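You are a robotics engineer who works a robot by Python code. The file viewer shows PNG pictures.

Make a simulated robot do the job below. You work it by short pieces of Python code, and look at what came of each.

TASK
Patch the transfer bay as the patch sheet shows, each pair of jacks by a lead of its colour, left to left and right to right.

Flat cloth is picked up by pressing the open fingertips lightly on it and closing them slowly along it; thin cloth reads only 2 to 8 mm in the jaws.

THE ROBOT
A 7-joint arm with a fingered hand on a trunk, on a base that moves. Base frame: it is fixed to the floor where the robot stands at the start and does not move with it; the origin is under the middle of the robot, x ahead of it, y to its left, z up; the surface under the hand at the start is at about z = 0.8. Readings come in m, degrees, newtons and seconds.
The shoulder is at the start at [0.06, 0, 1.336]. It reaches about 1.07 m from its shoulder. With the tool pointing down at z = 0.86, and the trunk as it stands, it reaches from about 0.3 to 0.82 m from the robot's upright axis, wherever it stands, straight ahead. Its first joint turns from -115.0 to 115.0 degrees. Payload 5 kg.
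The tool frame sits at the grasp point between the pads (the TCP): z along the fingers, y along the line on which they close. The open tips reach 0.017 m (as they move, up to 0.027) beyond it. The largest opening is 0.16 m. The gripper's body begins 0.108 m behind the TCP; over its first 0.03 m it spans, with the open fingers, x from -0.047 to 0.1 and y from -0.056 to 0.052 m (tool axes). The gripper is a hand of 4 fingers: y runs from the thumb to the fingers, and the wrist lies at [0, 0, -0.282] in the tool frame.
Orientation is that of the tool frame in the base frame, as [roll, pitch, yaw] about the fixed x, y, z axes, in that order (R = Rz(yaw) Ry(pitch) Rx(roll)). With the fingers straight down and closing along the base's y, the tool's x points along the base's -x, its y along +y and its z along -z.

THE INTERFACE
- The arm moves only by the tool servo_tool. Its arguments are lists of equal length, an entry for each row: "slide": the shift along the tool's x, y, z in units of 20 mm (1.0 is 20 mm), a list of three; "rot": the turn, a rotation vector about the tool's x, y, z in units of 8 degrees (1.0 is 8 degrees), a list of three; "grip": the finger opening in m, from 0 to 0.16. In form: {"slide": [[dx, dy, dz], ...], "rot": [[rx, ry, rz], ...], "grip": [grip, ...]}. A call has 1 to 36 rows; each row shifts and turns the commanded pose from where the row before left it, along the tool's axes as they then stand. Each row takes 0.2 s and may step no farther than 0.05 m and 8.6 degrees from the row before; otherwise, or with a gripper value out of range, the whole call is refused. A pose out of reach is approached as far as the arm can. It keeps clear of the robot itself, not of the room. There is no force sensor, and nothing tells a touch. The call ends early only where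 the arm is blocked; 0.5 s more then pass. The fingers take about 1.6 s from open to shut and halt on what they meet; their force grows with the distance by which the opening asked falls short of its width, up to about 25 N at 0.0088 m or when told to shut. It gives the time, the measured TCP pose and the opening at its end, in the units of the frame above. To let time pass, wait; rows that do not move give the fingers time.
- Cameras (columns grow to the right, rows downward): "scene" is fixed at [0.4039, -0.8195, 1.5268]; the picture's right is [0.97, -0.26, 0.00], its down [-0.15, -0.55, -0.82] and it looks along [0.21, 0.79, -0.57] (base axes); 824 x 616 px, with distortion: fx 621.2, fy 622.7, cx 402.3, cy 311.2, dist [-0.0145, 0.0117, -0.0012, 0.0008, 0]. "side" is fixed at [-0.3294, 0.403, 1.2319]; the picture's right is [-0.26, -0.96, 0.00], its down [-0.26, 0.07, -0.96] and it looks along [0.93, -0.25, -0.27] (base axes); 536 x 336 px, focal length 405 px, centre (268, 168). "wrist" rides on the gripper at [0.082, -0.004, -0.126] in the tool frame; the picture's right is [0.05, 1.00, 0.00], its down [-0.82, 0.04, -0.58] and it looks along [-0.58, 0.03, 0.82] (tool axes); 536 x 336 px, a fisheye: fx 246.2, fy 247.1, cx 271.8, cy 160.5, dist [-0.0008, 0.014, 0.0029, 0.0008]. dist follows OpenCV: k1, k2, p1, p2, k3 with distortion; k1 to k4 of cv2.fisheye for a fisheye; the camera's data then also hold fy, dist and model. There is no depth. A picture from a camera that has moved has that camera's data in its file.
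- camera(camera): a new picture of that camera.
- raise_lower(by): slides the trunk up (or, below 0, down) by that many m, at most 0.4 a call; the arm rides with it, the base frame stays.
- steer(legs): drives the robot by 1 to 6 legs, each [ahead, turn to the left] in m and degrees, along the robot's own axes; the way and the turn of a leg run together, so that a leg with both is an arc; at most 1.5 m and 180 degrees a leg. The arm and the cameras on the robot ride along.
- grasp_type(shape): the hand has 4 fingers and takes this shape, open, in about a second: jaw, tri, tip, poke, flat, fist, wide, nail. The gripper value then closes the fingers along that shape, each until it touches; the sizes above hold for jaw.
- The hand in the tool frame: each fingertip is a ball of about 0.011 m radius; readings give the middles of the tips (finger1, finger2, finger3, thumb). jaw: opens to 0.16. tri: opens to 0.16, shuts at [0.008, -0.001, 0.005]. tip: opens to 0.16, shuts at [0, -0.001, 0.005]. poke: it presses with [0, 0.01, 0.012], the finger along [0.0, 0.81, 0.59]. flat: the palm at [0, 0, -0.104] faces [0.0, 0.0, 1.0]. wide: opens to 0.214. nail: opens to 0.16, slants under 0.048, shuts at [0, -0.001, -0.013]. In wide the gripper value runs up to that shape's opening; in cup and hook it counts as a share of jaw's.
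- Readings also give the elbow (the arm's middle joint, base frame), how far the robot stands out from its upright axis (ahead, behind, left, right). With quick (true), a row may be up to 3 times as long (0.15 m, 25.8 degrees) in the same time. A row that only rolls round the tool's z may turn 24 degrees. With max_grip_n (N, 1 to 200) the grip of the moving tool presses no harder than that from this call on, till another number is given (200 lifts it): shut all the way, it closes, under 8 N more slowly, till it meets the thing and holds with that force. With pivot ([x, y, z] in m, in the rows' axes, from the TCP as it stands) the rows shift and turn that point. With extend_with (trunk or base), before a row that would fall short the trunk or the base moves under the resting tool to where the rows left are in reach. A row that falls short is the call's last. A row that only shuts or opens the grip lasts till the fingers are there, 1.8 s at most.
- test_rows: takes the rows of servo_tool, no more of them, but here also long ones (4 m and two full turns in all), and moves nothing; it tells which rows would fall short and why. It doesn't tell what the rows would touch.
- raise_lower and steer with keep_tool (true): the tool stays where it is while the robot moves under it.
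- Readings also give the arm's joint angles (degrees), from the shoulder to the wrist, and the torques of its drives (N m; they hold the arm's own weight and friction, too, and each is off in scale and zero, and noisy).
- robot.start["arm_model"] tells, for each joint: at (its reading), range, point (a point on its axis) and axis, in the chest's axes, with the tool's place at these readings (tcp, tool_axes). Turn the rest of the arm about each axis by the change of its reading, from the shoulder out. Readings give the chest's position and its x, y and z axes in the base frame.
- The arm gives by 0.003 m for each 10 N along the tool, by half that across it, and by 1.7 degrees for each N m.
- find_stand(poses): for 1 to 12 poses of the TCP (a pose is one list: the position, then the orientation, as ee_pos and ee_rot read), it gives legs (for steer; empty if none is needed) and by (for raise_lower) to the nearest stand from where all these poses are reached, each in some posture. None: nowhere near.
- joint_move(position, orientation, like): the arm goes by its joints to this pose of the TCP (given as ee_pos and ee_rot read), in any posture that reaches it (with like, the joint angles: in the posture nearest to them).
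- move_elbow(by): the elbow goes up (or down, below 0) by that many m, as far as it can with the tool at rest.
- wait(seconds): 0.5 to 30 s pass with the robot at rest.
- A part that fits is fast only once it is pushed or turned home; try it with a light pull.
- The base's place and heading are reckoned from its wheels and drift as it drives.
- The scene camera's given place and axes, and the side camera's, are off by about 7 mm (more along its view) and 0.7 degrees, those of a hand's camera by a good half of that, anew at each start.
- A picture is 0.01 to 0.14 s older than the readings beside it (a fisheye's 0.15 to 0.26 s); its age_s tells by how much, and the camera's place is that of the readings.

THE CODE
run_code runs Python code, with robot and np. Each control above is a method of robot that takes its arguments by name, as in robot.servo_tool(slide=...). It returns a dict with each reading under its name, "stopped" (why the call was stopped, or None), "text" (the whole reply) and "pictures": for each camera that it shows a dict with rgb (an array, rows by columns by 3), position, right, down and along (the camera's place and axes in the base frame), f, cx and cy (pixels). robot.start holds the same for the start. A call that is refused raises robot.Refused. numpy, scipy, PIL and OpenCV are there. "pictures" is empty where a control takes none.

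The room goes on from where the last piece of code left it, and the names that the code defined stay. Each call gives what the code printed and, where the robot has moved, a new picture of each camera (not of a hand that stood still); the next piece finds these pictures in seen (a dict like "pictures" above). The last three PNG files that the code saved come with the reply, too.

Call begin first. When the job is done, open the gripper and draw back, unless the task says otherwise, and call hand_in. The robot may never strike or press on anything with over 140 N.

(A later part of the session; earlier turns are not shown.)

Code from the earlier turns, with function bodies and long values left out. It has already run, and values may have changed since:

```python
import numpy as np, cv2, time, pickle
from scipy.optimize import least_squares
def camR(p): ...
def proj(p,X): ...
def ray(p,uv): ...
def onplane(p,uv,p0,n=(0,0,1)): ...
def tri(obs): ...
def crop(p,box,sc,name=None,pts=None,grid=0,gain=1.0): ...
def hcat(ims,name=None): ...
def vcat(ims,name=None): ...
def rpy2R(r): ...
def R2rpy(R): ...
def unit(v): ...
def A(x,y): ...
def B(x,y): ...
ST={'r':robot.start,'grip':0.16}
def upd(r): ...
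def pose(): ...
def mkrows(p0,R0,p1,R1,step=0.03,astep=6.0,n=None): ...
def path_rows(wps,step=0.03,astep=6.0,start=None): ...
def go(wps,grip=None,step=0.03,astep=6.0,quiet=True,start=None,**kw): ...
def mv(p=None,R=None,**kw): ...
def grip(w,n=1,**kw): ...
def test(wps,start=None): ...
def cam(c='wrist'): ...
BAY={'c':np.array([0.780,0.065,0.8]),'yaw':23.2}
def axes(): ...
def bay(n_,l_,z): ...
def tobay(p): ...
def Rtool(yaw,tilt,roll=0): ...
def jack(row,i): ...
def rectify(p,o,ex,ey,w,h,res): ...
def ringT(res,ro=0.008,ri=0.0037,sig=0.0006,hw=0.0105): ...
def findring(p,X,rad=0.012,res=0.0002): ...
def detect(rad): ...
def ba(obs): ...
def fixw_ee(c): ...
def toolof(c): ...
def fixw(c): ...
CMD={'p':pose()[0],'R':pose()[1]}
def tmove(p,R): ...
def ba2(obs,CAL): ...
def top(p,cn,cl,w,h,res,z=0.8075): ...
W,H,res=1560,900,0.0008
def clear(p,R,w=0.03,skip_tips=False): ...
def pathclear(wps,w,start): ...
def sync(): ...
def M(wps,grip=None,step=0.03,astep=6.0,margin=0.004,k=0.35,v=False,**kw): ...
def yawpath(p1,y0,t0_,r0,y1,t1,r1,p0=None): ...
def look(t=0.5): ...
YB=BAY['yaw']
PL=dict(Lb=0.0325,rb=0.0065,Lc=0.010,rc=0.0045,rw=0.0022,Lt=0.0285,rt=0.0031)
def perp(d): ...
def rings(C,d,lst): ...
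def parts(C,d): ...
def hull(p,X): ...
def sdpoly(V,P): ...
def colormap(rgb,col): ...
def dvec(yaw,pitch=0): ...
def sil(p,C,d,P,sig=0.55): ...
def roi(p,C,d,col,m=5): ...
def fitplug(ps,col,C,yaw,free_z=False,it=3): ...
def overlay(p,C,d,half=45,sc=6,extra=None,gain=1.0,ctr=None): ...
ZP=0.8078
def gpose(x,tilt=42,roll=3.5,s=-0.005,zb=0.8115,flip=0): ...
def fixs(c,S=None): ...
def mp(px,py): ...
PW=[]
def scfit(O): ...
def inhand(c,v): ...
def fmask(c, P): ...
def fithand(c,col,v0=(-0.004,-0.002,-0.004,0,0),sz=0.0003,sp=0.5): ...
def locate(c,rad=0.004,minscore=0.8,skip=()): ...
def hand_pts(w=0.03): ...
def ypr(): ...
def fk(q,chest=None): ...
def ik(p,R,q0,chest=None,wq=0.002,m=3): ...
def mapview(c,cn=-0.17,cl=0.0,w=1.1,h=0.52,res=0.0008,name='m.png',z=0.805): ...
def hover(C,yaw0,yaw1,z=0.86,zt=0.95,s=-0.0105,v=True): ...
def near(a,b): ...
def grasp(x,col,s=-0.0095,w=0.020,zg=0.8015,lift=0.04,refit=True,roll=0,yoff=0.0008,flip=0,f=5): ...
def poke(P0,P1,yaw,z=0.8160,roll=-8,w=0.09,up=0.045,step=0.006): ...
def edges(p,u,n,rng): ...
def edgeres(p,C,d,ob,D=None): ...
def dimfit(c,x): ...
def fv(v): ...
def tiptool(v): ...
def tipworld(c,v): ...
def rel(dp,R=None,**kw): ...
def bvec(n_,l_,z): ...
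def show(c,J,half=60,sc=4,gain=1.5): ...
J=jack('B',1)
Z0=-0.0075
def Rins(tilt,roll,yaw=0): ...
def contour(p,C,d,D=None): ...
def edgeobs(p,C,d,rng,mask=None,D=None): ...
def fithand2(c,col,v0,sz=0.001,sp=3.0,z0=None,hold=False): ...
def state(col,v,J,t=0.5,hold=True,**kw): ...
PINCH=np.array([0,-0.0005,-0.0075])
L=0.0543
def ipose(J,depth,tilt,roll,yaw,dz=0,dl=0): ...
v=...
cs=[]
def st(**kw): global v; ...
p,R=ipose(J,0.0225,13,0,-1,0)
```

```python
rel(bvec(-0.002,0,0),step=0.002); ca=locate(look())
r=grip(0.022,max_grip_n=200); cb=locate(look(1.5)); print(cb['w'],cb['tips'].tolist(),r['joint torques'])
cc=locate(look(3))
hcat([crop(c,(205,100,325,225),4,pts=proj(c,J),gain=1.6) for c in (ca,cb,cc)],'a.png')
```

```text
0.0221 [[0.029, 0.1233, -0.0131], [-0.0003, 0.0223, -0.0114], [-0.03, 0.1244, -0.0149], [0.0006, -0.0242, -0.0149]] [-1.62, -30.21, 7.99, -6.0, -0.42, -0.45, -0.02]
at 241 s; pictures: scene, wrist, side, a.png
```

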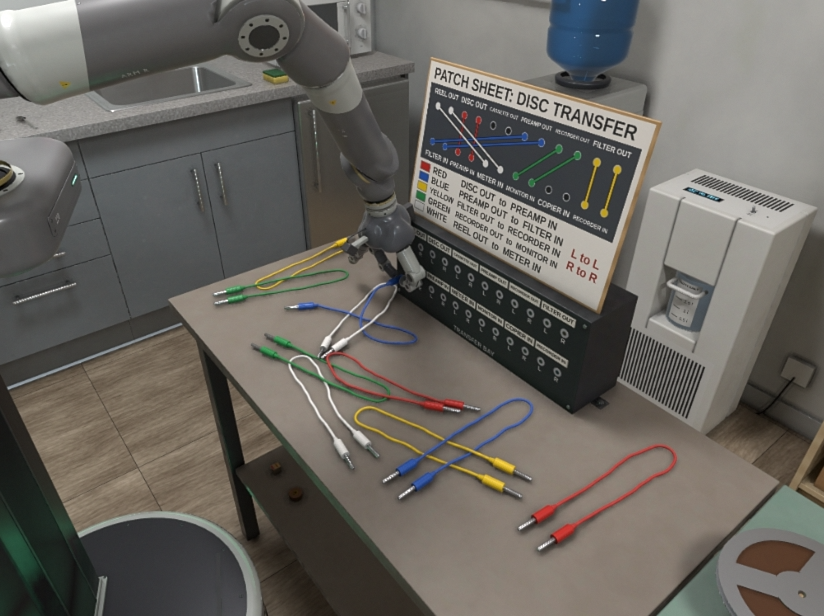

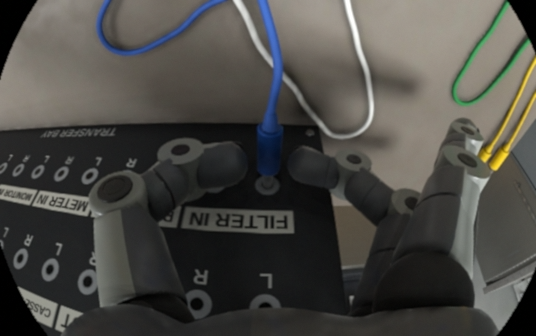

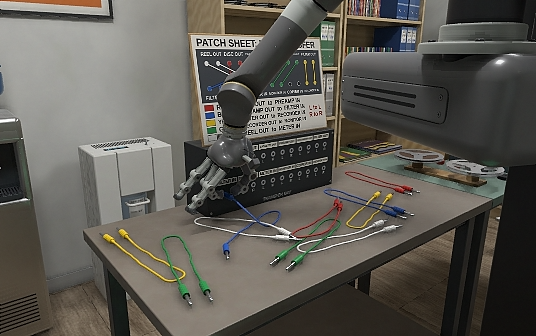

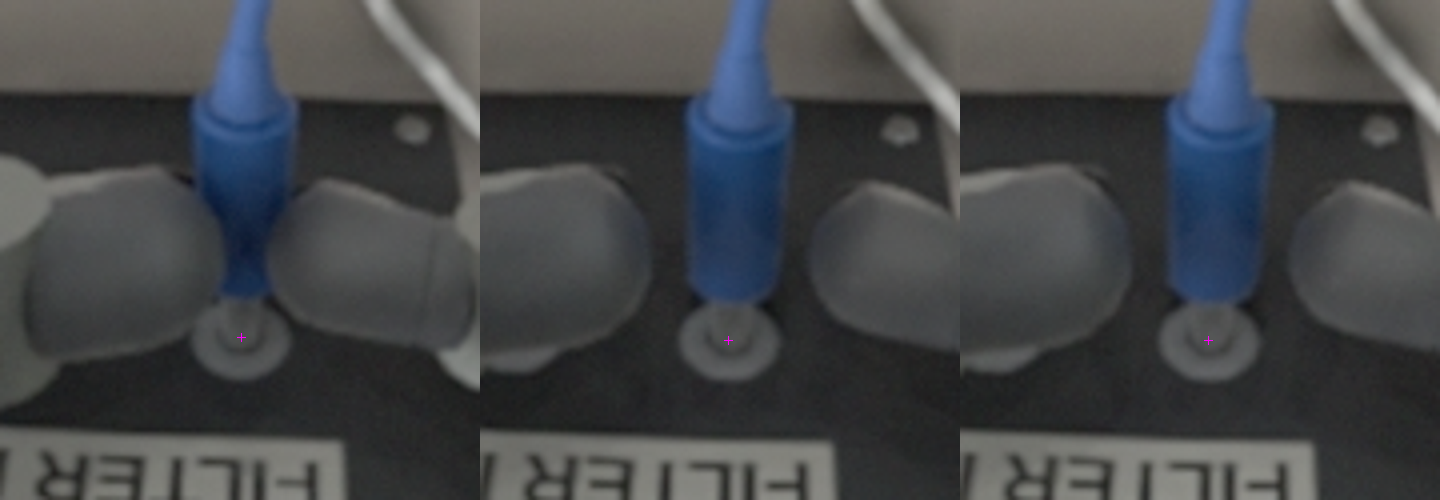

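```python
def jplug(J,y):
    """y: depth, yaw, pitch, (dl, dz) of a plug that sits in jack J"""
    d=dvec(BAY['yaw']+y[1],y[2]); m=J+(bvec(0,y[3],y[4]) if len(y)>3 else 0); return m+d*(y[0]-PL['Lt']-PL['Lb']/2),d
def fitjack(cs,J,y0,sp=2.0):
    y=np.r_[y0[:3],0,0,0]
    def DD(y): return dict(PL,dc=y[5])
    def obs(c,y,rng):
        C,d=jplug(J,y); u,n,K=contour(c,C,d,DD(y)); q,n,w=edgeobs(c,C,d,rng,(lambda P:fmask(c,P)) if 'tips' in c else None,DD(y)); w=w*((K!=1)&(K!=2)); 
        if y[0]>0.02: w=w*(K!=3)
        return q,n,w
    for rng in (4.0,2.5,1.5):
        OB=[obs(c,y,rng) for c in cs]
        s=least_squares(lambda y:np.concatenate([edgeres(c,*jplug(J,y),ob,DD(y)) for c,ob in zip(cs,OB)]+[[y[1]/4,y[2]/sp,y[3]/0.0003,y[4]/0.0002,y[5]/0.0003]]),y,x_scale=[.001,1,1,.001,.001,.001],loss='cauchy',f_scale=1.5); y=s.x
    return y,OB,float(np.sqrt(np.mean(s.fun**2)))
def force(t0,t1):
    q=np.array(ST['r']['joint angles']); p,R,_=fk(q); Jm=np.array([(fk(q+0.01*np.eye(7)[i])[0]-p)/np.radians(0.01) for i in range(7)])
    W=1/np.array([0.8,0.8,0.6,0.5,0.1,0.1,0.1]); F=np.linalg.lstsq(Jm*W[:,None],(np.array(t1)-np.array(t0))*W,rcond=None)[0]; n,l=axes(); return np.round([F@n,F@l,F[2]],1)
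y,OB,e=fitjack([cc],J,[0.010,0,0]); print(y*[1000,1,1,1000,1000,1000],e)
PAD=np.array([0,-0.0012,-0.012])
def ppose(J,dist,tilt,roll,yaw,dl=0,dz=0):
    R=Rins(tilt,roll,yaw); return J+bvec(-dist,dl,dz)-R@PAD,R
p,R=ppose(J,0.066,25,0,0,0.001,0.006); M([(p,R)],step=0.006,astep=3,k=0.3); cd=locate(look())
y,OB,e=fitjack([cc,cd],J,y); print(y*[1000,1,1,1000,1000,1000],e)
hcat([overlay(c,*jplug(J,y),half=55,sc=6,extra=ob[0][ob[2]>0.3],gain=1.5) for c,ob in zip([cc,cd],OB)],'a.png')
```

```text
[ 6.2534 -0.1704 -2.1142  0.3506  3.5711 -0.1539] 2.307754228849909
[ 7.2203 -0.595  -4.6324 -0.0554  0.0126 -0.0224] 1.312705499029587
at 243 s; pictures: scene, wrist, side, a.png
```

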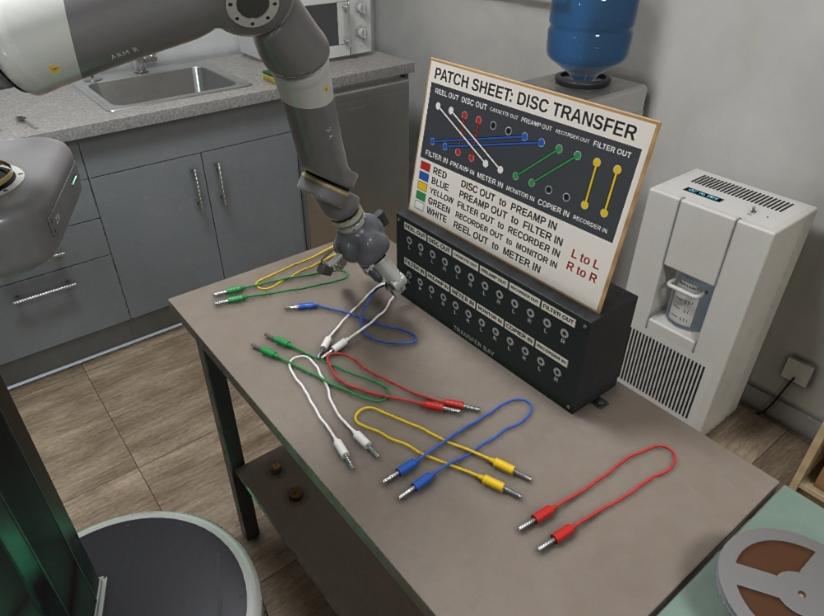

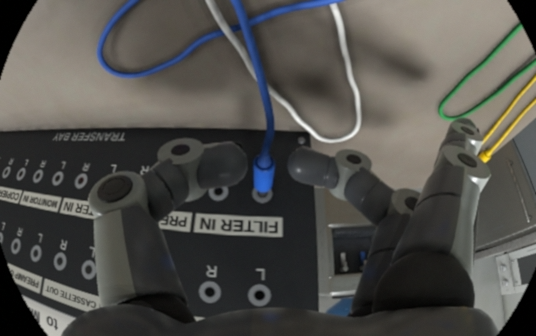

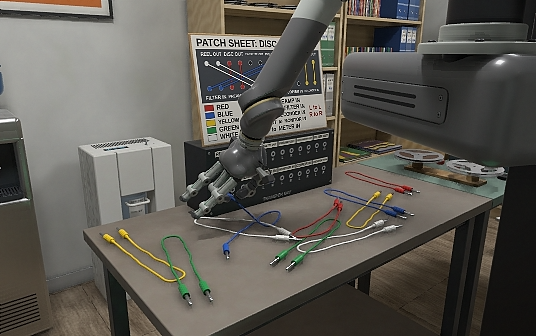

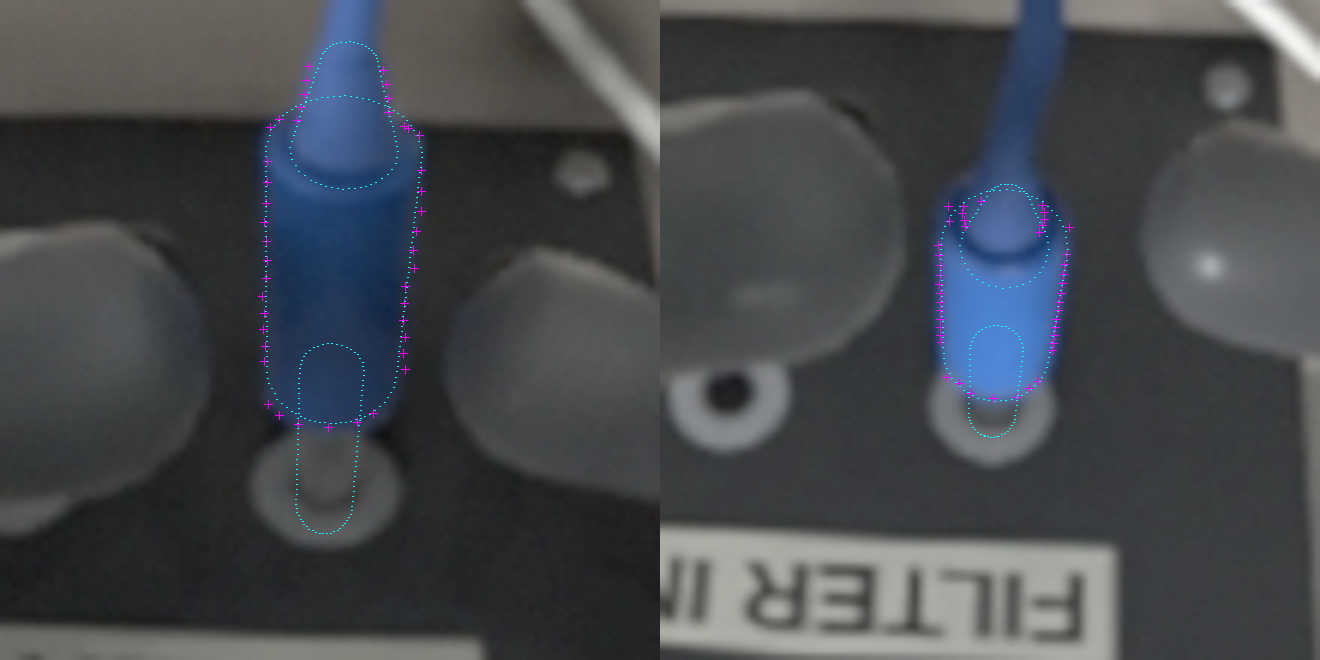

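```python
def fitjack0(cs,col,J,y0,sp=5.0):
    y=np.array(y0[:3],float)
    for j in range(3):
        RO=[]
        for c in cs:
            P,a=roi(c,*jplug(J,y),col,[9,6,4][j]); k=~fmask(c,P) if 'tips' in c else np.ones(len(P),bool); RO.append((P[k],a[k]))
        s=least_squares(lambda y:np.concatenate([sil(c,*jplug(J,y),P,[1.6,0.8,0.55][j])-a for c,(P,a) in zip(cs,RO)]+[[y[1]/5,y[2]/sp]]),y,x_scale=[.001,1,1],loss='soft_l1',f_scale=0.3,max_nfev=25); y=s.x
    return y,float(np.sqrt(np.mean(s.fun**2)))
for cs_ in ([cc],[cd],[cc,cd]): y,e=fitjack0(cs_,'blue',J,[0.01,0,0]); print(y*[1000,1,1],e)
print(cd['nring'],cd['dloc'],cd['rms'],cc['nring'],cc['dloc'],cc['rms'])
hcat([overlay(c,*jplug(J,y),half=55,sc=6,gain=1.5) for c in [cc,cd]],'a.png')
```

```text
[ 3.8618 -0.3124 -9.2237] 0.14682215465569193
[19.598  -0.6148 10.647 ] 0.32065882401120055
[12.1603 -0.4904  2.0937] 0.2437700393421079
8 [ 0.      0.     -0.0007 -0.0001  0.0001 -0.0008] 0.07080431659252102 5 [-0.0001 -0.0007  0.0002  0.0012 -0.0004 -0.0011] 0.07083053076990418
at 243 s; pictures: a.png
```

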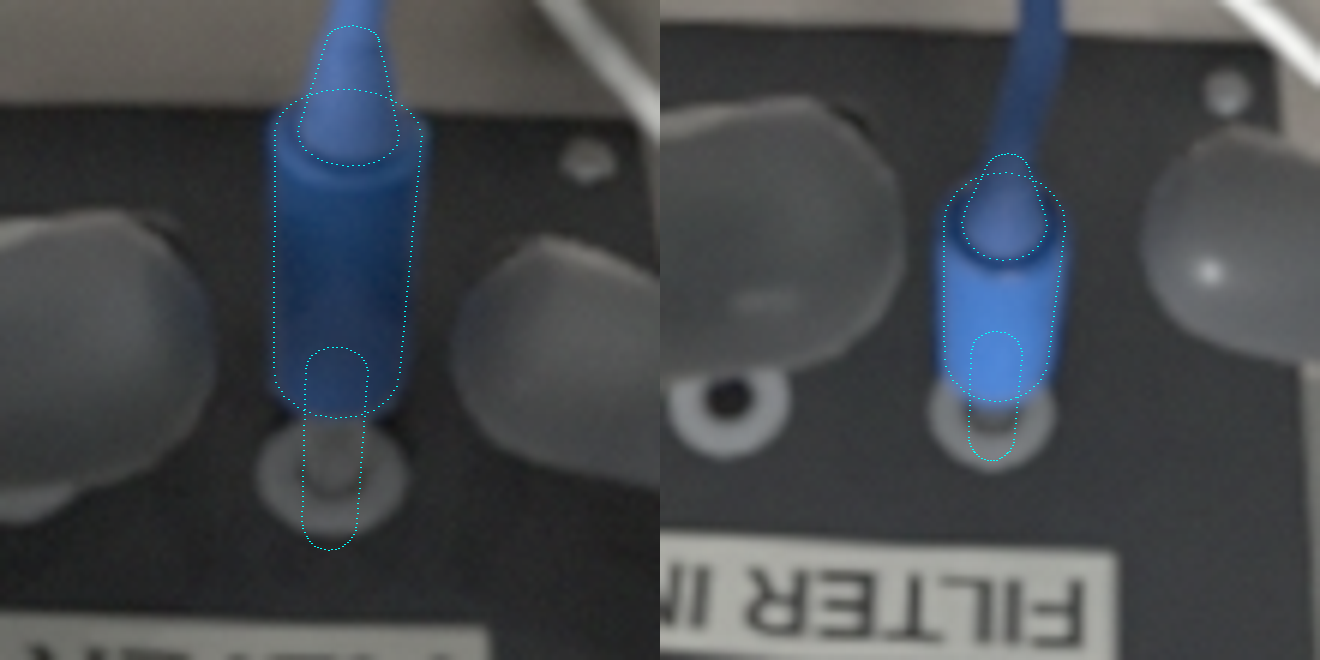

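```python
p,R=ppose(J,0.060,15,0,0,0.0005,-0.001); M([(p,R)],step=0.004,astep=3,k=0.3); c=locate(look()); print('lag',tobay(CMD['p'])-tobay(c['tp2']))
r=grip(0.0,max_grip_n=10); c=locate(look()); cs=[c]; t0_=ST['r']['joint torques']; print(c['w'],c['tips'].tolist())
def rep(c):
    y_,e=fitjack0([c],'blue',J,[np.clip(0.0607+0.008+tobay(c['tp2']+c['tR2']@PAD)[0],0.005,0.03),0,1],sp=0.02)
    print('pad',np.round(1000*(tobay(c['tp2']+c['tR2']@PAD)-tobay(J)),1),'lag',np.round(1000*(tobay(CMD['p'])-tobay(c['tp2'])),1),'F',force(t0_,ST['r']['joint torques']),'w',c['w'],'depth %.1f'%(y_[0]*1000),round(e,2))
rep(c)
for dn in (0.004,0.003,0.003):
    rel(bvec(dn,0,0),step=0.0015); c=locate(look()); cs.append(c); rep(c)
hcat([crop(c,(225,120,305,245),4.5,pts=proj(c,J),gain=1.6) for c in cs],'a.png')
```

```text
lag [-0.0004  0.0001 -0.0012]
0.0 [[0.0297, 0.1071, -0.0005], [0.0, 0.0093, -0.0109], [-0.0301, 0.0992, 0.0024], [0.0005, -0.0158, -0.0137]]
pad [-59.8   0.4   0.8] lag [-0.3  0.1 -1.2] F [0. 0. 0.] w 0.0 depth 14.5 0.26
pad [-58.7  -0.   -1.2] lag [2.7 0.5 0.9] F [ 7.4 -0.1 -0.9] w 0.0 depth 13.7 0.25
pad [-56.1  -0.2  -0.5] lag [3.  0.7 0.1] F [ 5.9  0.1 -0.6] w 0.0 depth 17.1 0.24
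pad [-54.4  -0.5  -0.4] lag [ 4.4  1.  -0. ] F [10.6  0.4 -1.6] w 0.0 depth 18.7 0.24
at 251 s; pictures: scene, wrist, side, a.png
```

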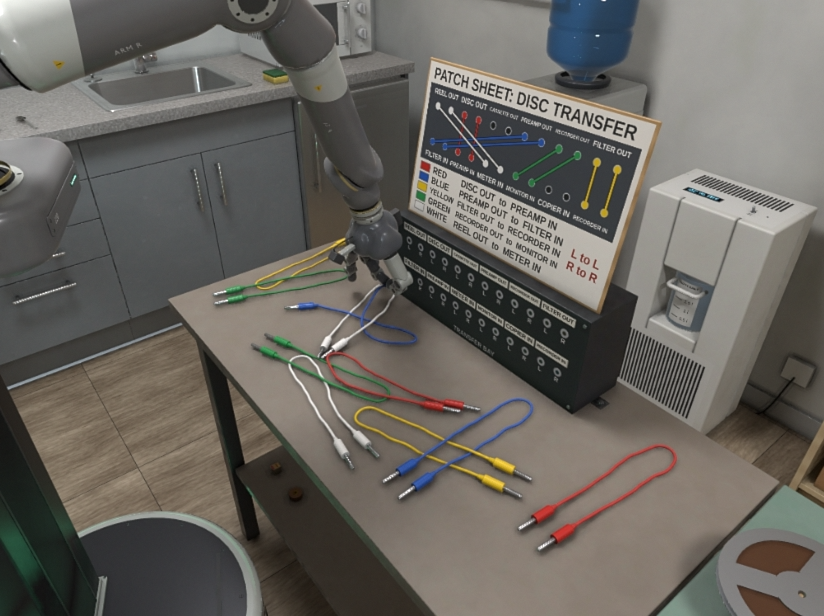

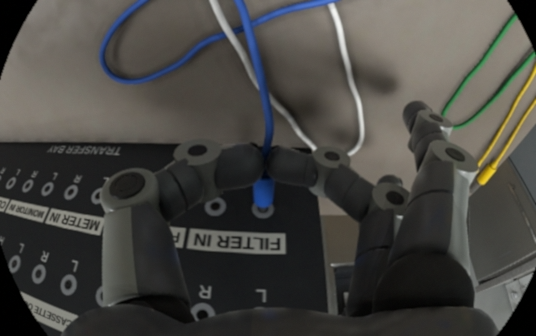

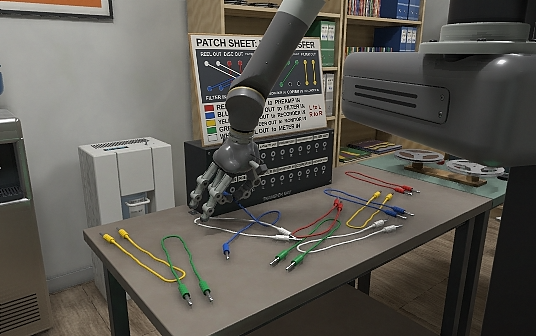

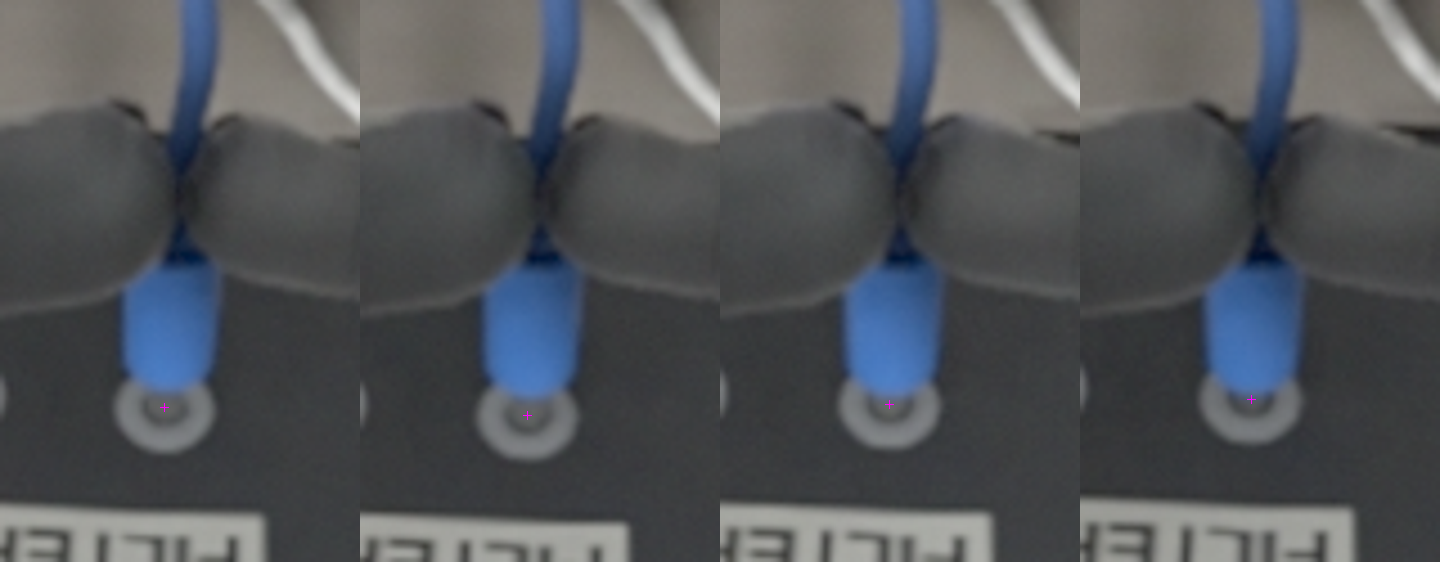

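```python
cs=[]
for dn in (0.004,0.004,0.003,0.003,0.002):
    rel(bvec(dn,0,0),step=0.0015); c=locate(look()); cs.append(c); rep(c)
    if force(t0_,ST['r']['joint torques'])[0]>22: break
print(clear(*pose(),0.002))
hcat([crop(c,(230,130,300,235),4.3,pts=proj(c,J),gain=1.6) for c in cs],'a.png')
```

```text
pad [-53.8  -0.6  -0.9] lag [7.8 1.1 0.5] F [15.3  0.5 -2.1] w 0.0008 depth 18.7 0.24
pad [-47.7  -0.4  -0.4] lag [ 5.7  1.  -0. ] F [12.3  0.5 -2.3] w 0.0007 depth 24.9 0.23
pad [-44.6  -0.4  -0.1] lag [ 5.6  0.9 -0.3] F [12.   0.2 -1. ] w 0.0007 depth 28.4 0.23
pad [-41.5  -0.5   0.2] lag [ 5.5  1.  -0.6] F [10.5  0.3 -0.1] w 0.0001 depth 31.6 0.22
pad [-41.3  -0.2   0.1] lag [ 7.3  0.7 -0.5] F [14.6  0.8  1.1] w 0.0001 depth 31.6 0.22
[0.0308 0.0187 0.0381]
at 257 s; pictures: scene, wrist, side, a.png
```

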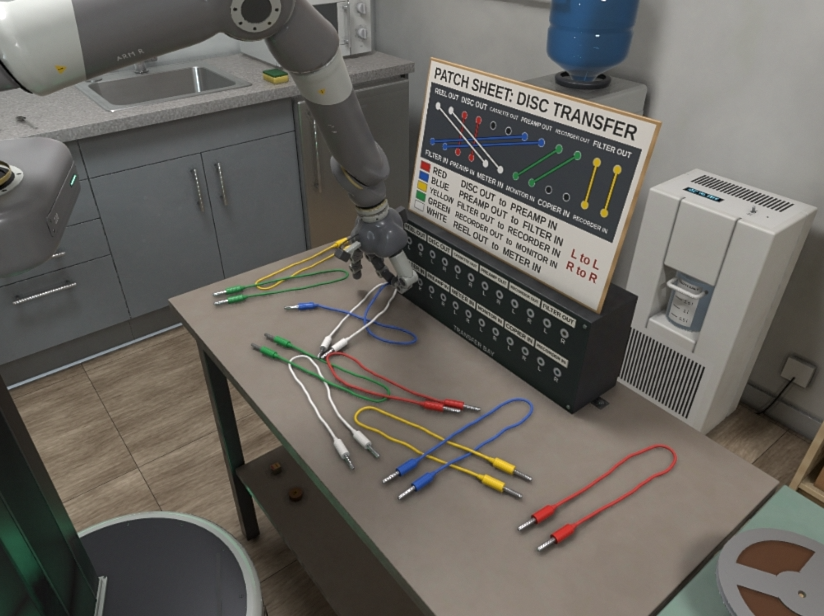

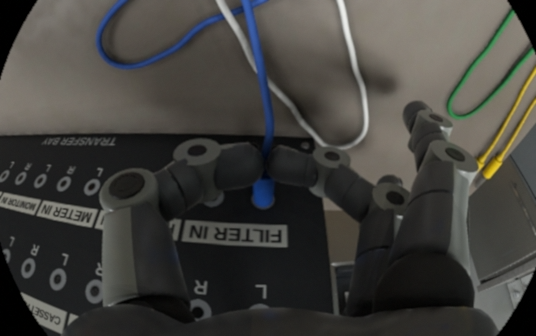

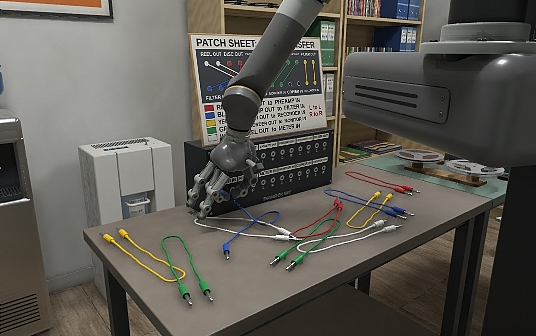

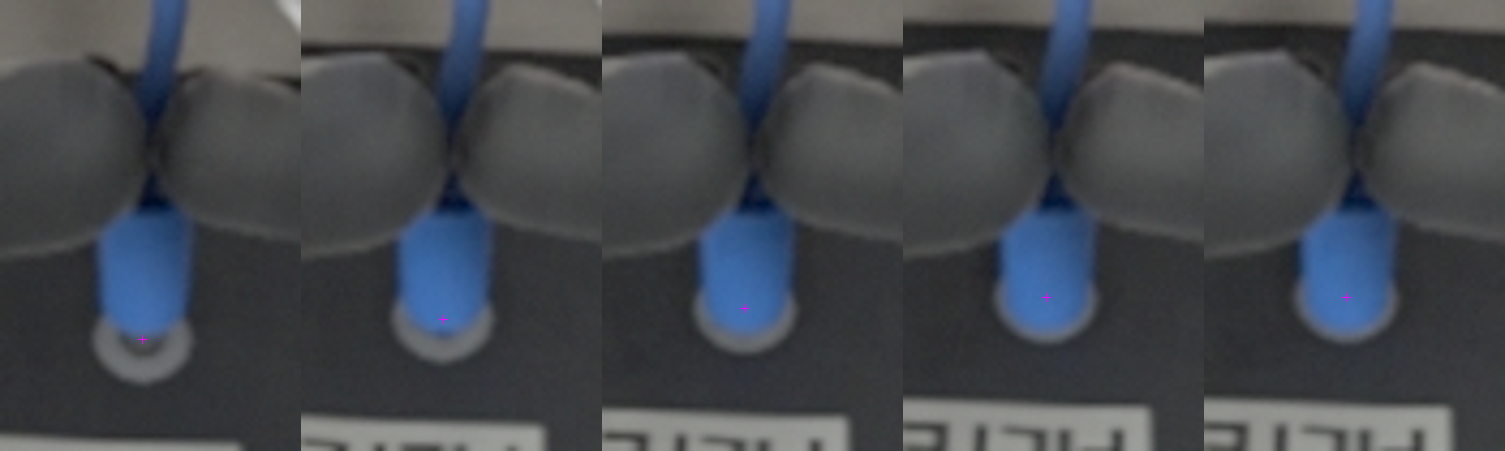

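```python
cs=[]
for dn in (0.002,0.002):
    rel(bvec(dn,0,0),step=0.0015); c=locate(look()); rep(c)
cs.append(c)
rel(bvec(-0.012,0,0),step=0.003); r=grip(0.022,max_grip_n=200); c=locate(look(1)); cs.append(c); rep(c)
y,e=fitjack0([c],'blue',J,[0.03,0,0],sp=0.02); print(y,e)
# light pull on the barrel
p,R=ppose(J,0.025,22,0,0,0,0.0); print(clear(p,R,0.005)); M([(p,R)],step=0.004,astep=3,k=0.2,margin=0.001)
r=grip(0.0,max_grip_n=8); c=locate(look()); t0_=ST['r']['joint torques']; cs.append(c); rep(c)
rel(bvec(-0.002,0,0),step=0.001); c=locate(look()); rep(c)
rel(bvec(0.002,0,0),step=0.001); r=grip(0.022,max_grip_n=200)
p,R=ppose(J,0.045,15,0,0,0,0.0); M([(p,R)],step=0.004,astep=3,k=0.2,margin=0.001); c=locate(look()); cs.append(c)
y,e=fitjack0([c],'blue',J,[0.03,0,0],sp=0.02); print(y,e)
hcat([crop(c,(225,110,305,235),4.5,pts=proj(c,J),gain=1.6) for c in cs],'a.png')
```

```text
pad [-41.   -0.2  -0.1] lag [ 9.   0.7 -0.3] F [18.2  1.1  0.1] w 0.0006 depth 31.5 0.23
pad [-40.5  -0.3  -0.5] lag [10.5  0.8  0.1] F [22.2  0.8 -1.4] w 0.0011 depth 31.4 0.23
pad [-41.7  -0.    0.1] lag [-0.3  0.5 -0.5] F [-0.2  0.1  0.3] w 0.0223 depth 29.1 0.25
[0.0291 0.0068 0.0005] 0.2532013536372223
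[0.0281 0.0117 0.0358]
pad [-24.8  -0.4  -0.3] lag [-0.5  0.6  0.3] F [0. 0. 0.] w 0.0094 depth 28.9 0.25
pad [-25.3  -0.1  -0.3] lag [-2.1  0.3  0.3] F [-4.4  0.2  1.5] w 0.0093 depth 28.5 0.26
[0.029  0.2984 0.0005] 0.2726867764592233
at 272 s; pictures: scene, wrist, side, a.png
```

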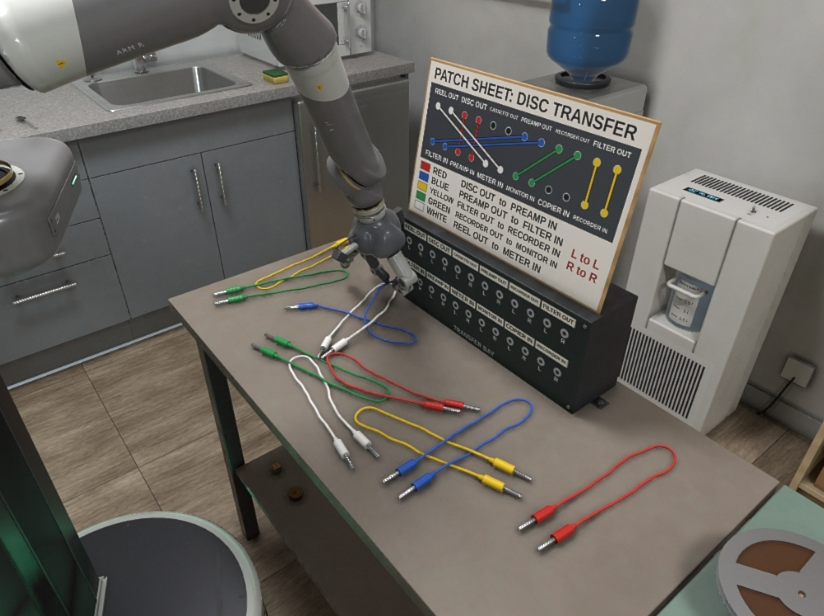

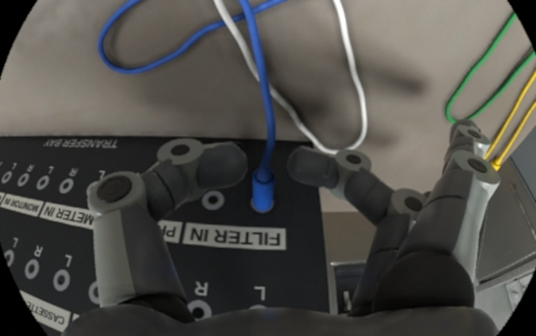

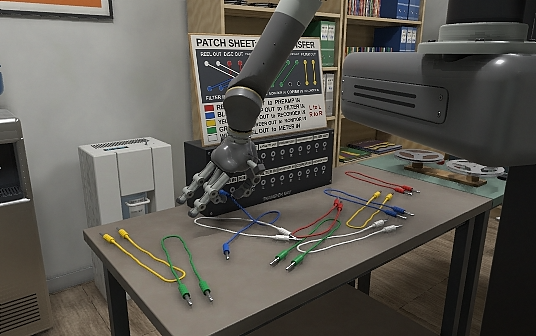

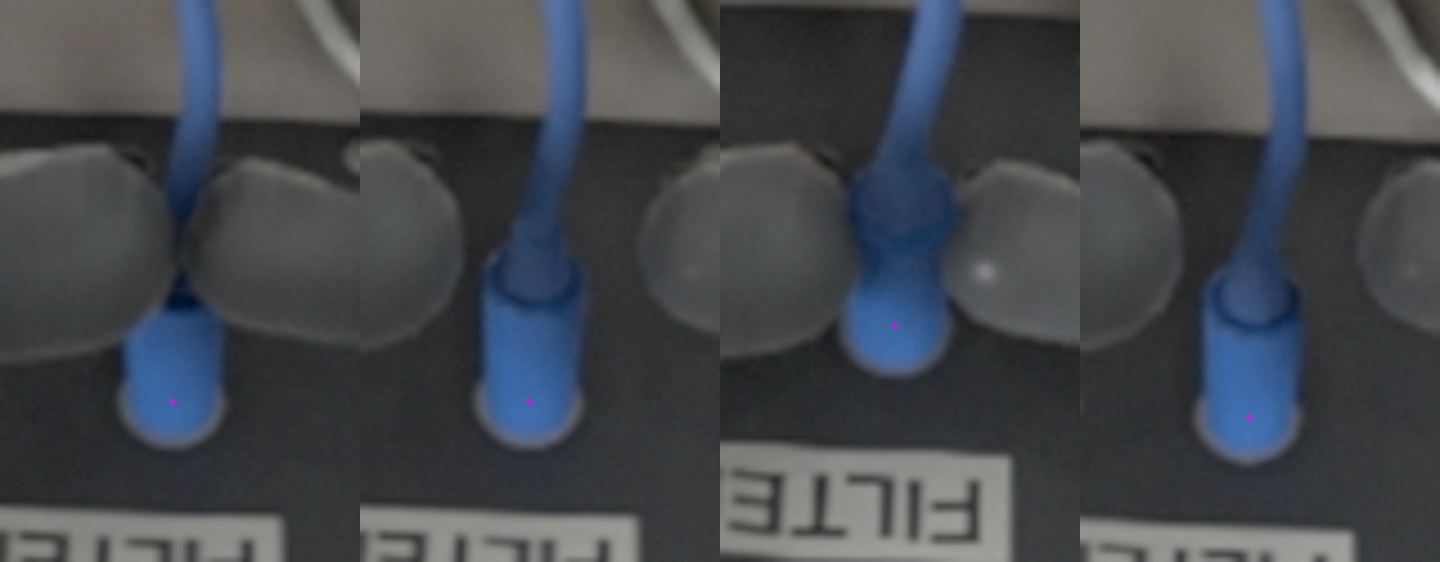

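```python
DONE={('B',1):'blue'}
def grasp(x,col,s=-0.0098,w=0.020,zg=0.8010,lift=0.04,refit=True,roll=0,yoff=0.0015,flip=0,f=5):
    def gp(x):
        R=Rtool(x[3]+flip,0,roll); p=x[:3]+dvec(x[3])*s+yoff*R[:,1]; return p,R
    p,R=gp(x); p[2]=0.826
    if abs(ST['grip']-w)>1e-4:
        q=p.copy(); q[2]=max(CMD['p'][2],0.85); M([(q,R)],margin=-0.01); grip(w,max_grip_n=200); grip(w,2)
    M([(p,R)],grip=w,step=0.012,margin=-0.01,k=0.5,max_grip_n=200); c0=look(0.6)
    if refit:
        x2,e=fitplug([c0],col,x[:3],x[3]); print('refit',np.round((x2-x)[:2]*1000,1),round(x2[3]-x[3],1),round(e,2))
        if e<0.25 and np.linalg.norm((x2-x)[:2])<0.006 and abs(x2[3]-x[3])<6: x=x2
    CMD['p']=CMD['p']+0.5*(c0['tp2']-CMD['p'])
    p,R=gp(x); p[2]=0.814; M([(p,R)],step=0.008,margin=-0.01,k=0.3)
    p=p.copy(); p[2]=zg; r=M([(p,R)],step=0.004,margin=-0.02,k=0); zd=pose()[0][2]
    r=grip(0.0,max_grip_n=f); c1=look(0.6); zs=c1['tp2'][2]
    r=M([(p+[0,0,lift],R)],step=0.006,margin=-0.03,k=0.3); c2=look()
    z0=-(ZP-(2*zs+zd)/3)-0.0007; print('z down %.4f shut %.4f  w %.4f %.4f'%(zd,zs,c1['w'],c2['w']),'q',r['joint angles'])
    ok=c2['w']>0.002; v=np.array([s*(-1 if flip else 1),-0.001,z0,flip,0]); ob=None
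    if ok:
        v,ob,e=fithand2(c2,col,v,sz=0.0007,sp=3,z0=z0); print('in hand',fv(v),'tip',np.round(tiptool(v)[0]*1000,1),round(e,2))
    else: print('NOT HELD')
    hcat([crop(c0,(205,95,325,225),3.4),crop(c1,(205,95,325,225),3.4),overlay(c2,*inhand(c2,v),half=55,sc=4,ctr=(265,178),extra=None if ob is None else ob[0][ob[2]>0.3])],'a.png')
    H.update(v=v,z0=z0,col=col,x=x,c=c2,ok=ok); return ok
H={}
def entry_R(v,roll,mis=4.0,ym=2.0): return (max(mis-v[4],1.5),roll,ym-v[3])
def standoff(J,roll,dist=0.045,**kw):
    a=entry_R(H['v'],roll,**kw); R=Rins(*a); return J+bvec(-dist,0,0.003)-R@tiptool(H['v'])[0],R
def align(J,roll,**kw):
    a=entry_R(H['v'],roll,**kw); R=Rins(*a); H['ang']=a; Tt=tiptool(H['v'])[0]
    M([(J+bvec(-0.009,0,0)-R@Tt,R)],step=0.008,astep=4,k=0.4); cs=[]
    for i in range(4):
        c=state(H['col'],H['v'],J); cs.append(c); E=c['E']
        if np.abs(E[1:]).max()<0.0005 or i==3: break
        rel(bvec(-0.008-E[0],-E[1],-E[2])*0.85)
    H['cal']=c; return c
def seat(J,deep=0.0135,dth=4.0,dyaw=1.0):
    c=H['cal']; v=c['v']; E=c['E']; t0=ST['r']['joint torques']; n,l=axes(); cs=[c]
    rel(bvec(0.0065-E[0],-E[1]*0.7,-E[2]*0.7),step=0.002); c=locate(look()); cs.append(c); F=force(t0,ST['r']['joint torques'])
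    T,d=tipworld(c,v); w_,ob,e=fithand2(c,H['col'],v,hold=True); print('entered: tip',np.round((tobay(T)-tobay(J))*1000,1),'F',F,'v',fv(w_))
    if F[0]<3.0 and (T-J)@n>0.0042:
        pin=np.array([0,v[1],H['z0']]); P=CMD['p']+CMD['R']@pin; off=(P-J)-n*((P-J)@n); a=H['ang']; R=Rins(a[0]+dth,a[1],a[2]+dyaw)
        p=P+n*(deep-0.0065)-0.4*off-R@pin; print('clear',clear(p,R,0.005))
        M([(p,R)],step=0.0015,astep=1,k=0,margin=0.0); c=locate(look()); cs.append(c); print('seated: F',force(t0,ST['r']['joint torques']),'lag',np.round(1000*(tobay(CMD['p'])-tobay(c['tp2'])),1))
        ok=True
    else: ok=False; print('NOT ENTERED')
    H['cs']=cs; H['J']=J
    hcat([show(cs[0],J)]+[crop(c,(205,130,325,250),4,pts=proj(c,J),gain=1.5) for c in cs[1:]],'b.png'); return ok
def pushhome(J,col,roll,tilt=15,yaw=4.0,key=None):
    rel(bvec(-0.0012,0,0),step=0.002); grip(0.022,max_grip_n=200); ca=locate(look(0.8))
    p,R=ppose(J,0.061,tilt,roll,yaw,0,-0.0005); M([(p,R)],step=0.004,astep=3,k=0.3,margin=0.0); cb=locate(look())
    y,e=fitjack0([cb],col,J,[0.011,0,1],sp=0.02); print('released: depth %.1f yaw %.1f e %.2f'%(y[0]*1000,y[1],e))
    ims=[crop(ca,(215,120,315,240),3,gain=1.5),overlay(cb,*jplug(J,y),half=45,sc=4,gain=1.5)]
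    if not(0.005<y[0]<0.022 and e<0.36): hcat(ims,'c.png'); print('CHECK PLUG'); return False
    return push2(J,col,ims,key)
def push2(J,col,ims=None,key=None):
    ims=[] if ims is None else ims
    c=locate(look()); pad=lambda c:(tobay(c['tp2']+c['tR2']@PAD)-tobay(J)); e=pad(c); rel(bvec(0,-e[1],-0.0005-e[2])*0.7)
    grip(0.0,max_grip_n=10); c=locate(look()); t0=ST['r']['joint torques']; p0=CMD['p'].copy(); log=[]; done=0
    tot=-0.0412-pad(c)[0]
    for tgt in (tot*0.5,tot+0.004,tot+0.008,tot+0.0105,tot+0.013):
        rel(bvec(tgt-done,0,0),step=0.0015); done=tgt; c=locate(look()); F=force(t0,ST['r']['joint torques']); log.append((round(pad(c)[0]*1000,1),F[0],c['w']))
        if F[0]>19: break
    print('push (pad,F,w)',[tuple(map(float,t)) for t in log],'lat',np.round(pad(c)[1:]*1000,1)); ims.append(crop(c,(220,135,310,225),4,gain=1.5))
    back=(tobay(CMD['p'])-tobay(c['tp2']))[0]+0.001
    rel(bvec(-back,0,0),step=0.003); grip(0.022,max_grip_n=200); c=locate(look(0.8)); y,e=fitjack0([c],col,J,[0.029,0,0],sp=0.02)
    print('final depth %.1f e %.2f'%(y[0]*1000,e)); ims.append(crop(c,(220,135,310,225),4,gain=1.5)); hcat(ims,'c.png')
    ok=y[0]>0.0275 and log[-1][0]>-42.8
    if ok and key: DONE[key]=col
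    return ok
def retreat(z=0.97,n_=-0.13):
    up=-CMD['R'][:,2]; p=CMD['p']+up*0.035+bvec(-0.004,0,0); b=tobay(p)
    M([(p,None)],step=0.008,margin=0.0); M([(bay(n_,b[1],max(z,b[2])),Rtool(BAY['yaw'],0))],step=0.02,margin=0.002); H['yaw']=BAY['yaw']
def goto_plug(col,C,yaw,y0=None,zt=0.97,z=0.865,w=None):
    y0=H['yaw'] if y0 is None else y0
    W=hover(C,y0,yaw,z=z,zt=zt); M(W,grip=w,v=True,**({'max_grip_n':200} if w else {})); H['yaw']=yaw
    c=look(0.8); x,e=fitplug([c],col,np.r_[C[:2],ZP],yaw); print(col,'at',tobay(x[:3]),'yaw %.1f e %.2f'%(x[3],e)); H['c']=c; return x
def spread(x,xn,d=0.032):
    mid=(x[:3]+xn[:3])/2; dd=unit(xn[:3]-x[:3]); poke(mid-dd*0.002,mid+dd*d,x[3])
retreat()
x=goto_plug('blue',PW[0][1][:3],-155,w=0.09); xn,e=fitplug([H['c']],'blue',PW[1][1][:3],-155); print(tobay(xn[:3]),e)
```

```text
bay [-0.2796 -0.1623  0.8673] err [-0.1 -0.2  2.3] ang 0.30 w 0.0895 q [24.1, 61.3, 4.3, 93.6, -16.1, 29.7, 43.0]
blue at [-0.2923 -0.1665  0.8078] yaw -155.8 e 0.10
[-0.2916 -0.2032  0.8078] 0.1110020103556885
at 284 s; pictures: scene, wrist, side
```

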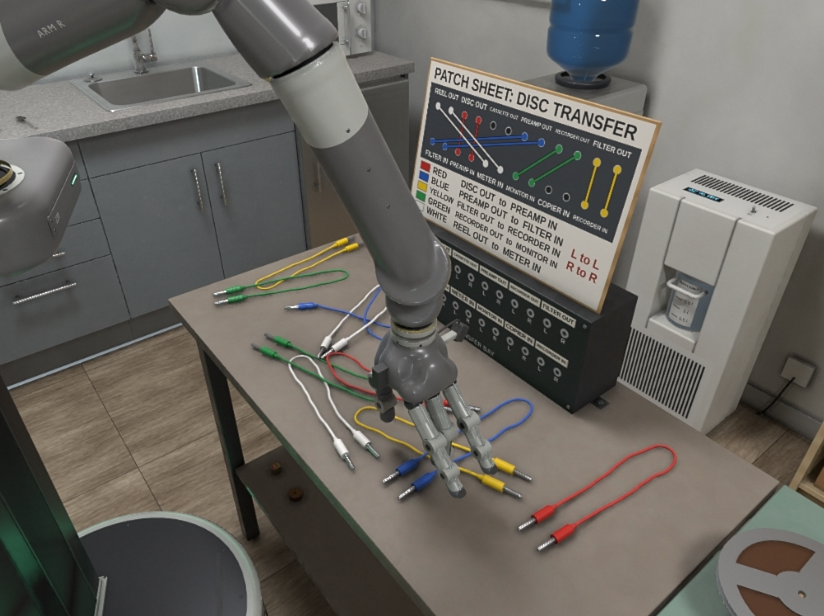

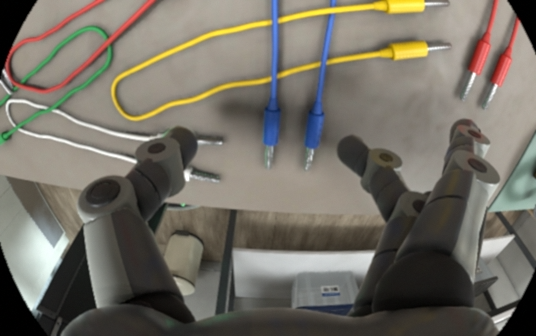

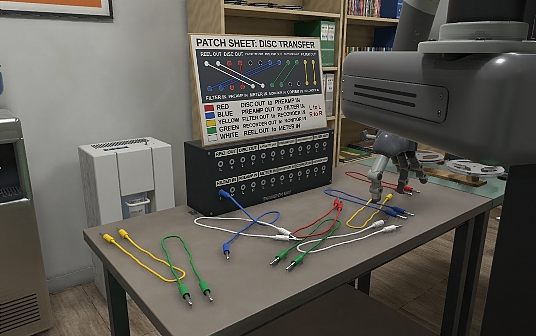

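```python
spread(x,xn,0.036)
c=look(); x,e=fitplug([c],'blue',x[:3],x[3]); print(tobay(x[:3]),x[3],e)
grasp(x,'blue')
```

```text
poke z err 0.6 -0.3 [0.0008, 0.055, 0.0056]
[-0.2924 -0.1661  0.8078] -155.77171862601432 0.10308477463988733
refit [ 0.7 -0.3] -0.3 0.11
z down 0.8011 shut 0.8043  w 0.0063 0.0056 q [24.1, 64.6, 3.7, 91.4, -15.3, 28.2, 43.9]
in hand [-11.3   -1.06  -5.16   0.54  -0.05] tip [-56.5  -0.6  -5.1] 0.72
at 301 s; pictures: scene, wrist, side, a.png
```

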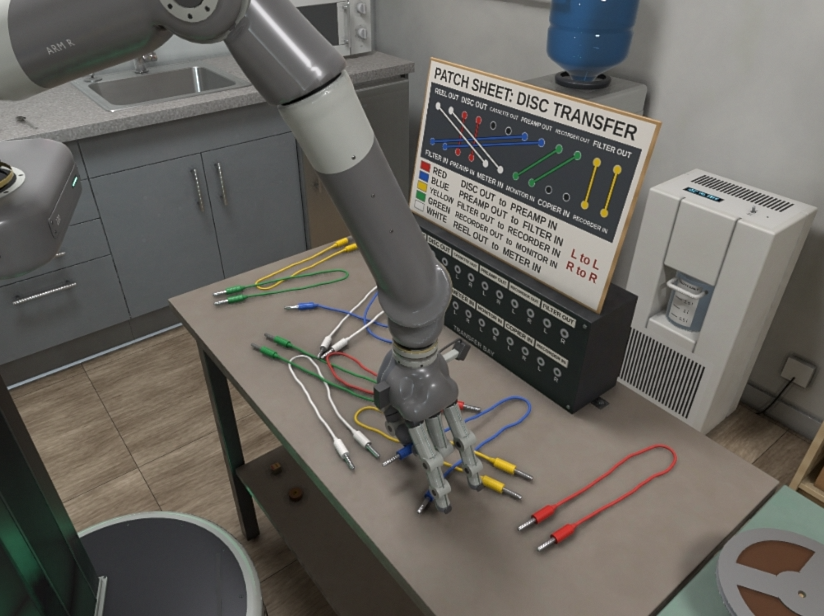

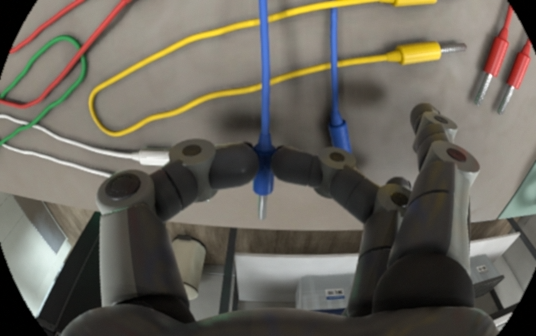

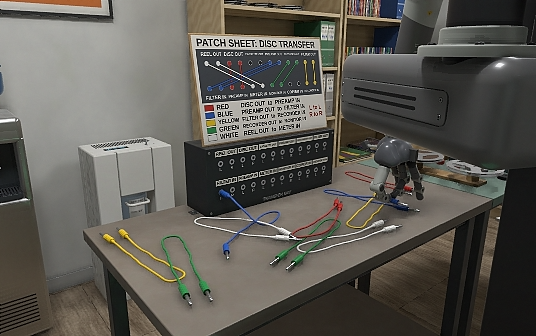

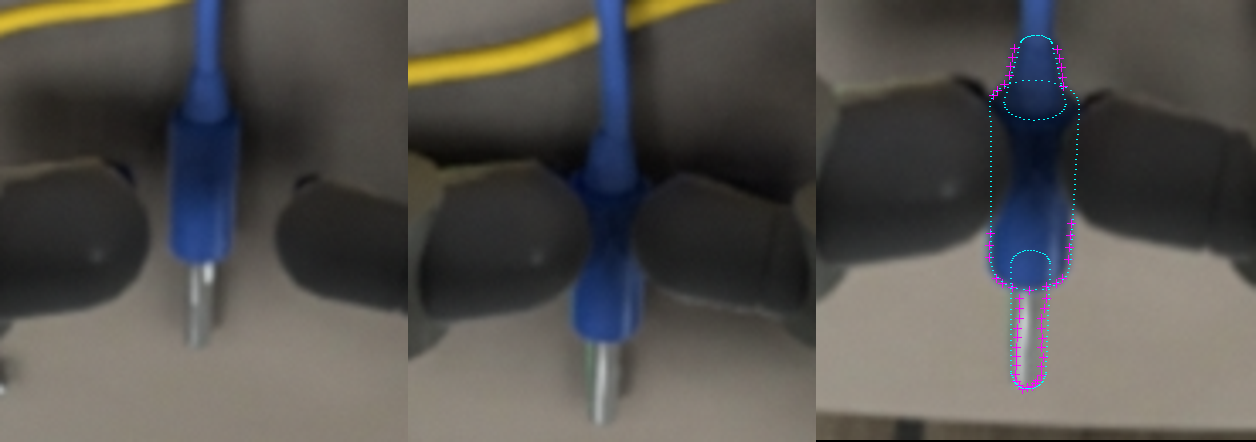

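```python
def refit(hold=False,t=0.6):
    c=locate(look(t)); v,ob,e=fithand2(c,H['col'],H['v'],sz=0.0007,sp=3,z0=H['z0'],hold=hold); print('refit',fv(v),'tip',np.round(tiptool(v)[0]*1000,1),'e %.2f w %.4f'%(e,c['w'])); c['v']=v; c['ob']=ob; return c
grip(0.0,max_grip_n=10)
M([(bay(-0.25,-0.15,1.02),None)],step=0.012,margin=-0.02)
M(yawpath(bay(-0.20,-0.05,1.04),-155,0,0,YB,0,0),step=0.012,astep=5,v=True); s1=cam('scene')
c=refit(); 
M([(bay(-0.15,0.12,0.97),None)],step=0.012,v=True)
c2_=refit()
hcat([overlay(c_,*inhand(c_,c_['v']),half=55,sc=4,ctr=(265,178),extra=c_['ob'][0][c_['ob'][2]>0.3]) for c_ in (c,c2_)]+[crop(s1,(280,180,600,520),1.3)],'a.png')
```

```text
bay [-0.2001 -0.0513  1.0408] err [ 0.4 -1.3  0.8] ang 0.17 w 0.0043 q [37.3, 48.7, 41.1, 100.9, -57.1, 54.9, -102.7]
refit [-11.08  -0.98  -5.35  -0.29   0.04] tip [-56.3  -1.2  -5.4] e 1.26 w 0.0043
bay [-0.1504  0.1199  0.9699] err [-0.4 -0.2 -0.1] ang 0.15 w 0.0043 q [16.6, 54.9, 37.2, 102.2, -61.9, 47.4, -76.5]
refit [-11.12  -0.95  -5.64  -0.08   1.29] tip [-56.3  -1.   -6.7] e 1.37 w 0.0043
at 319 s; pictures: scene, wrist, side, a.png
```

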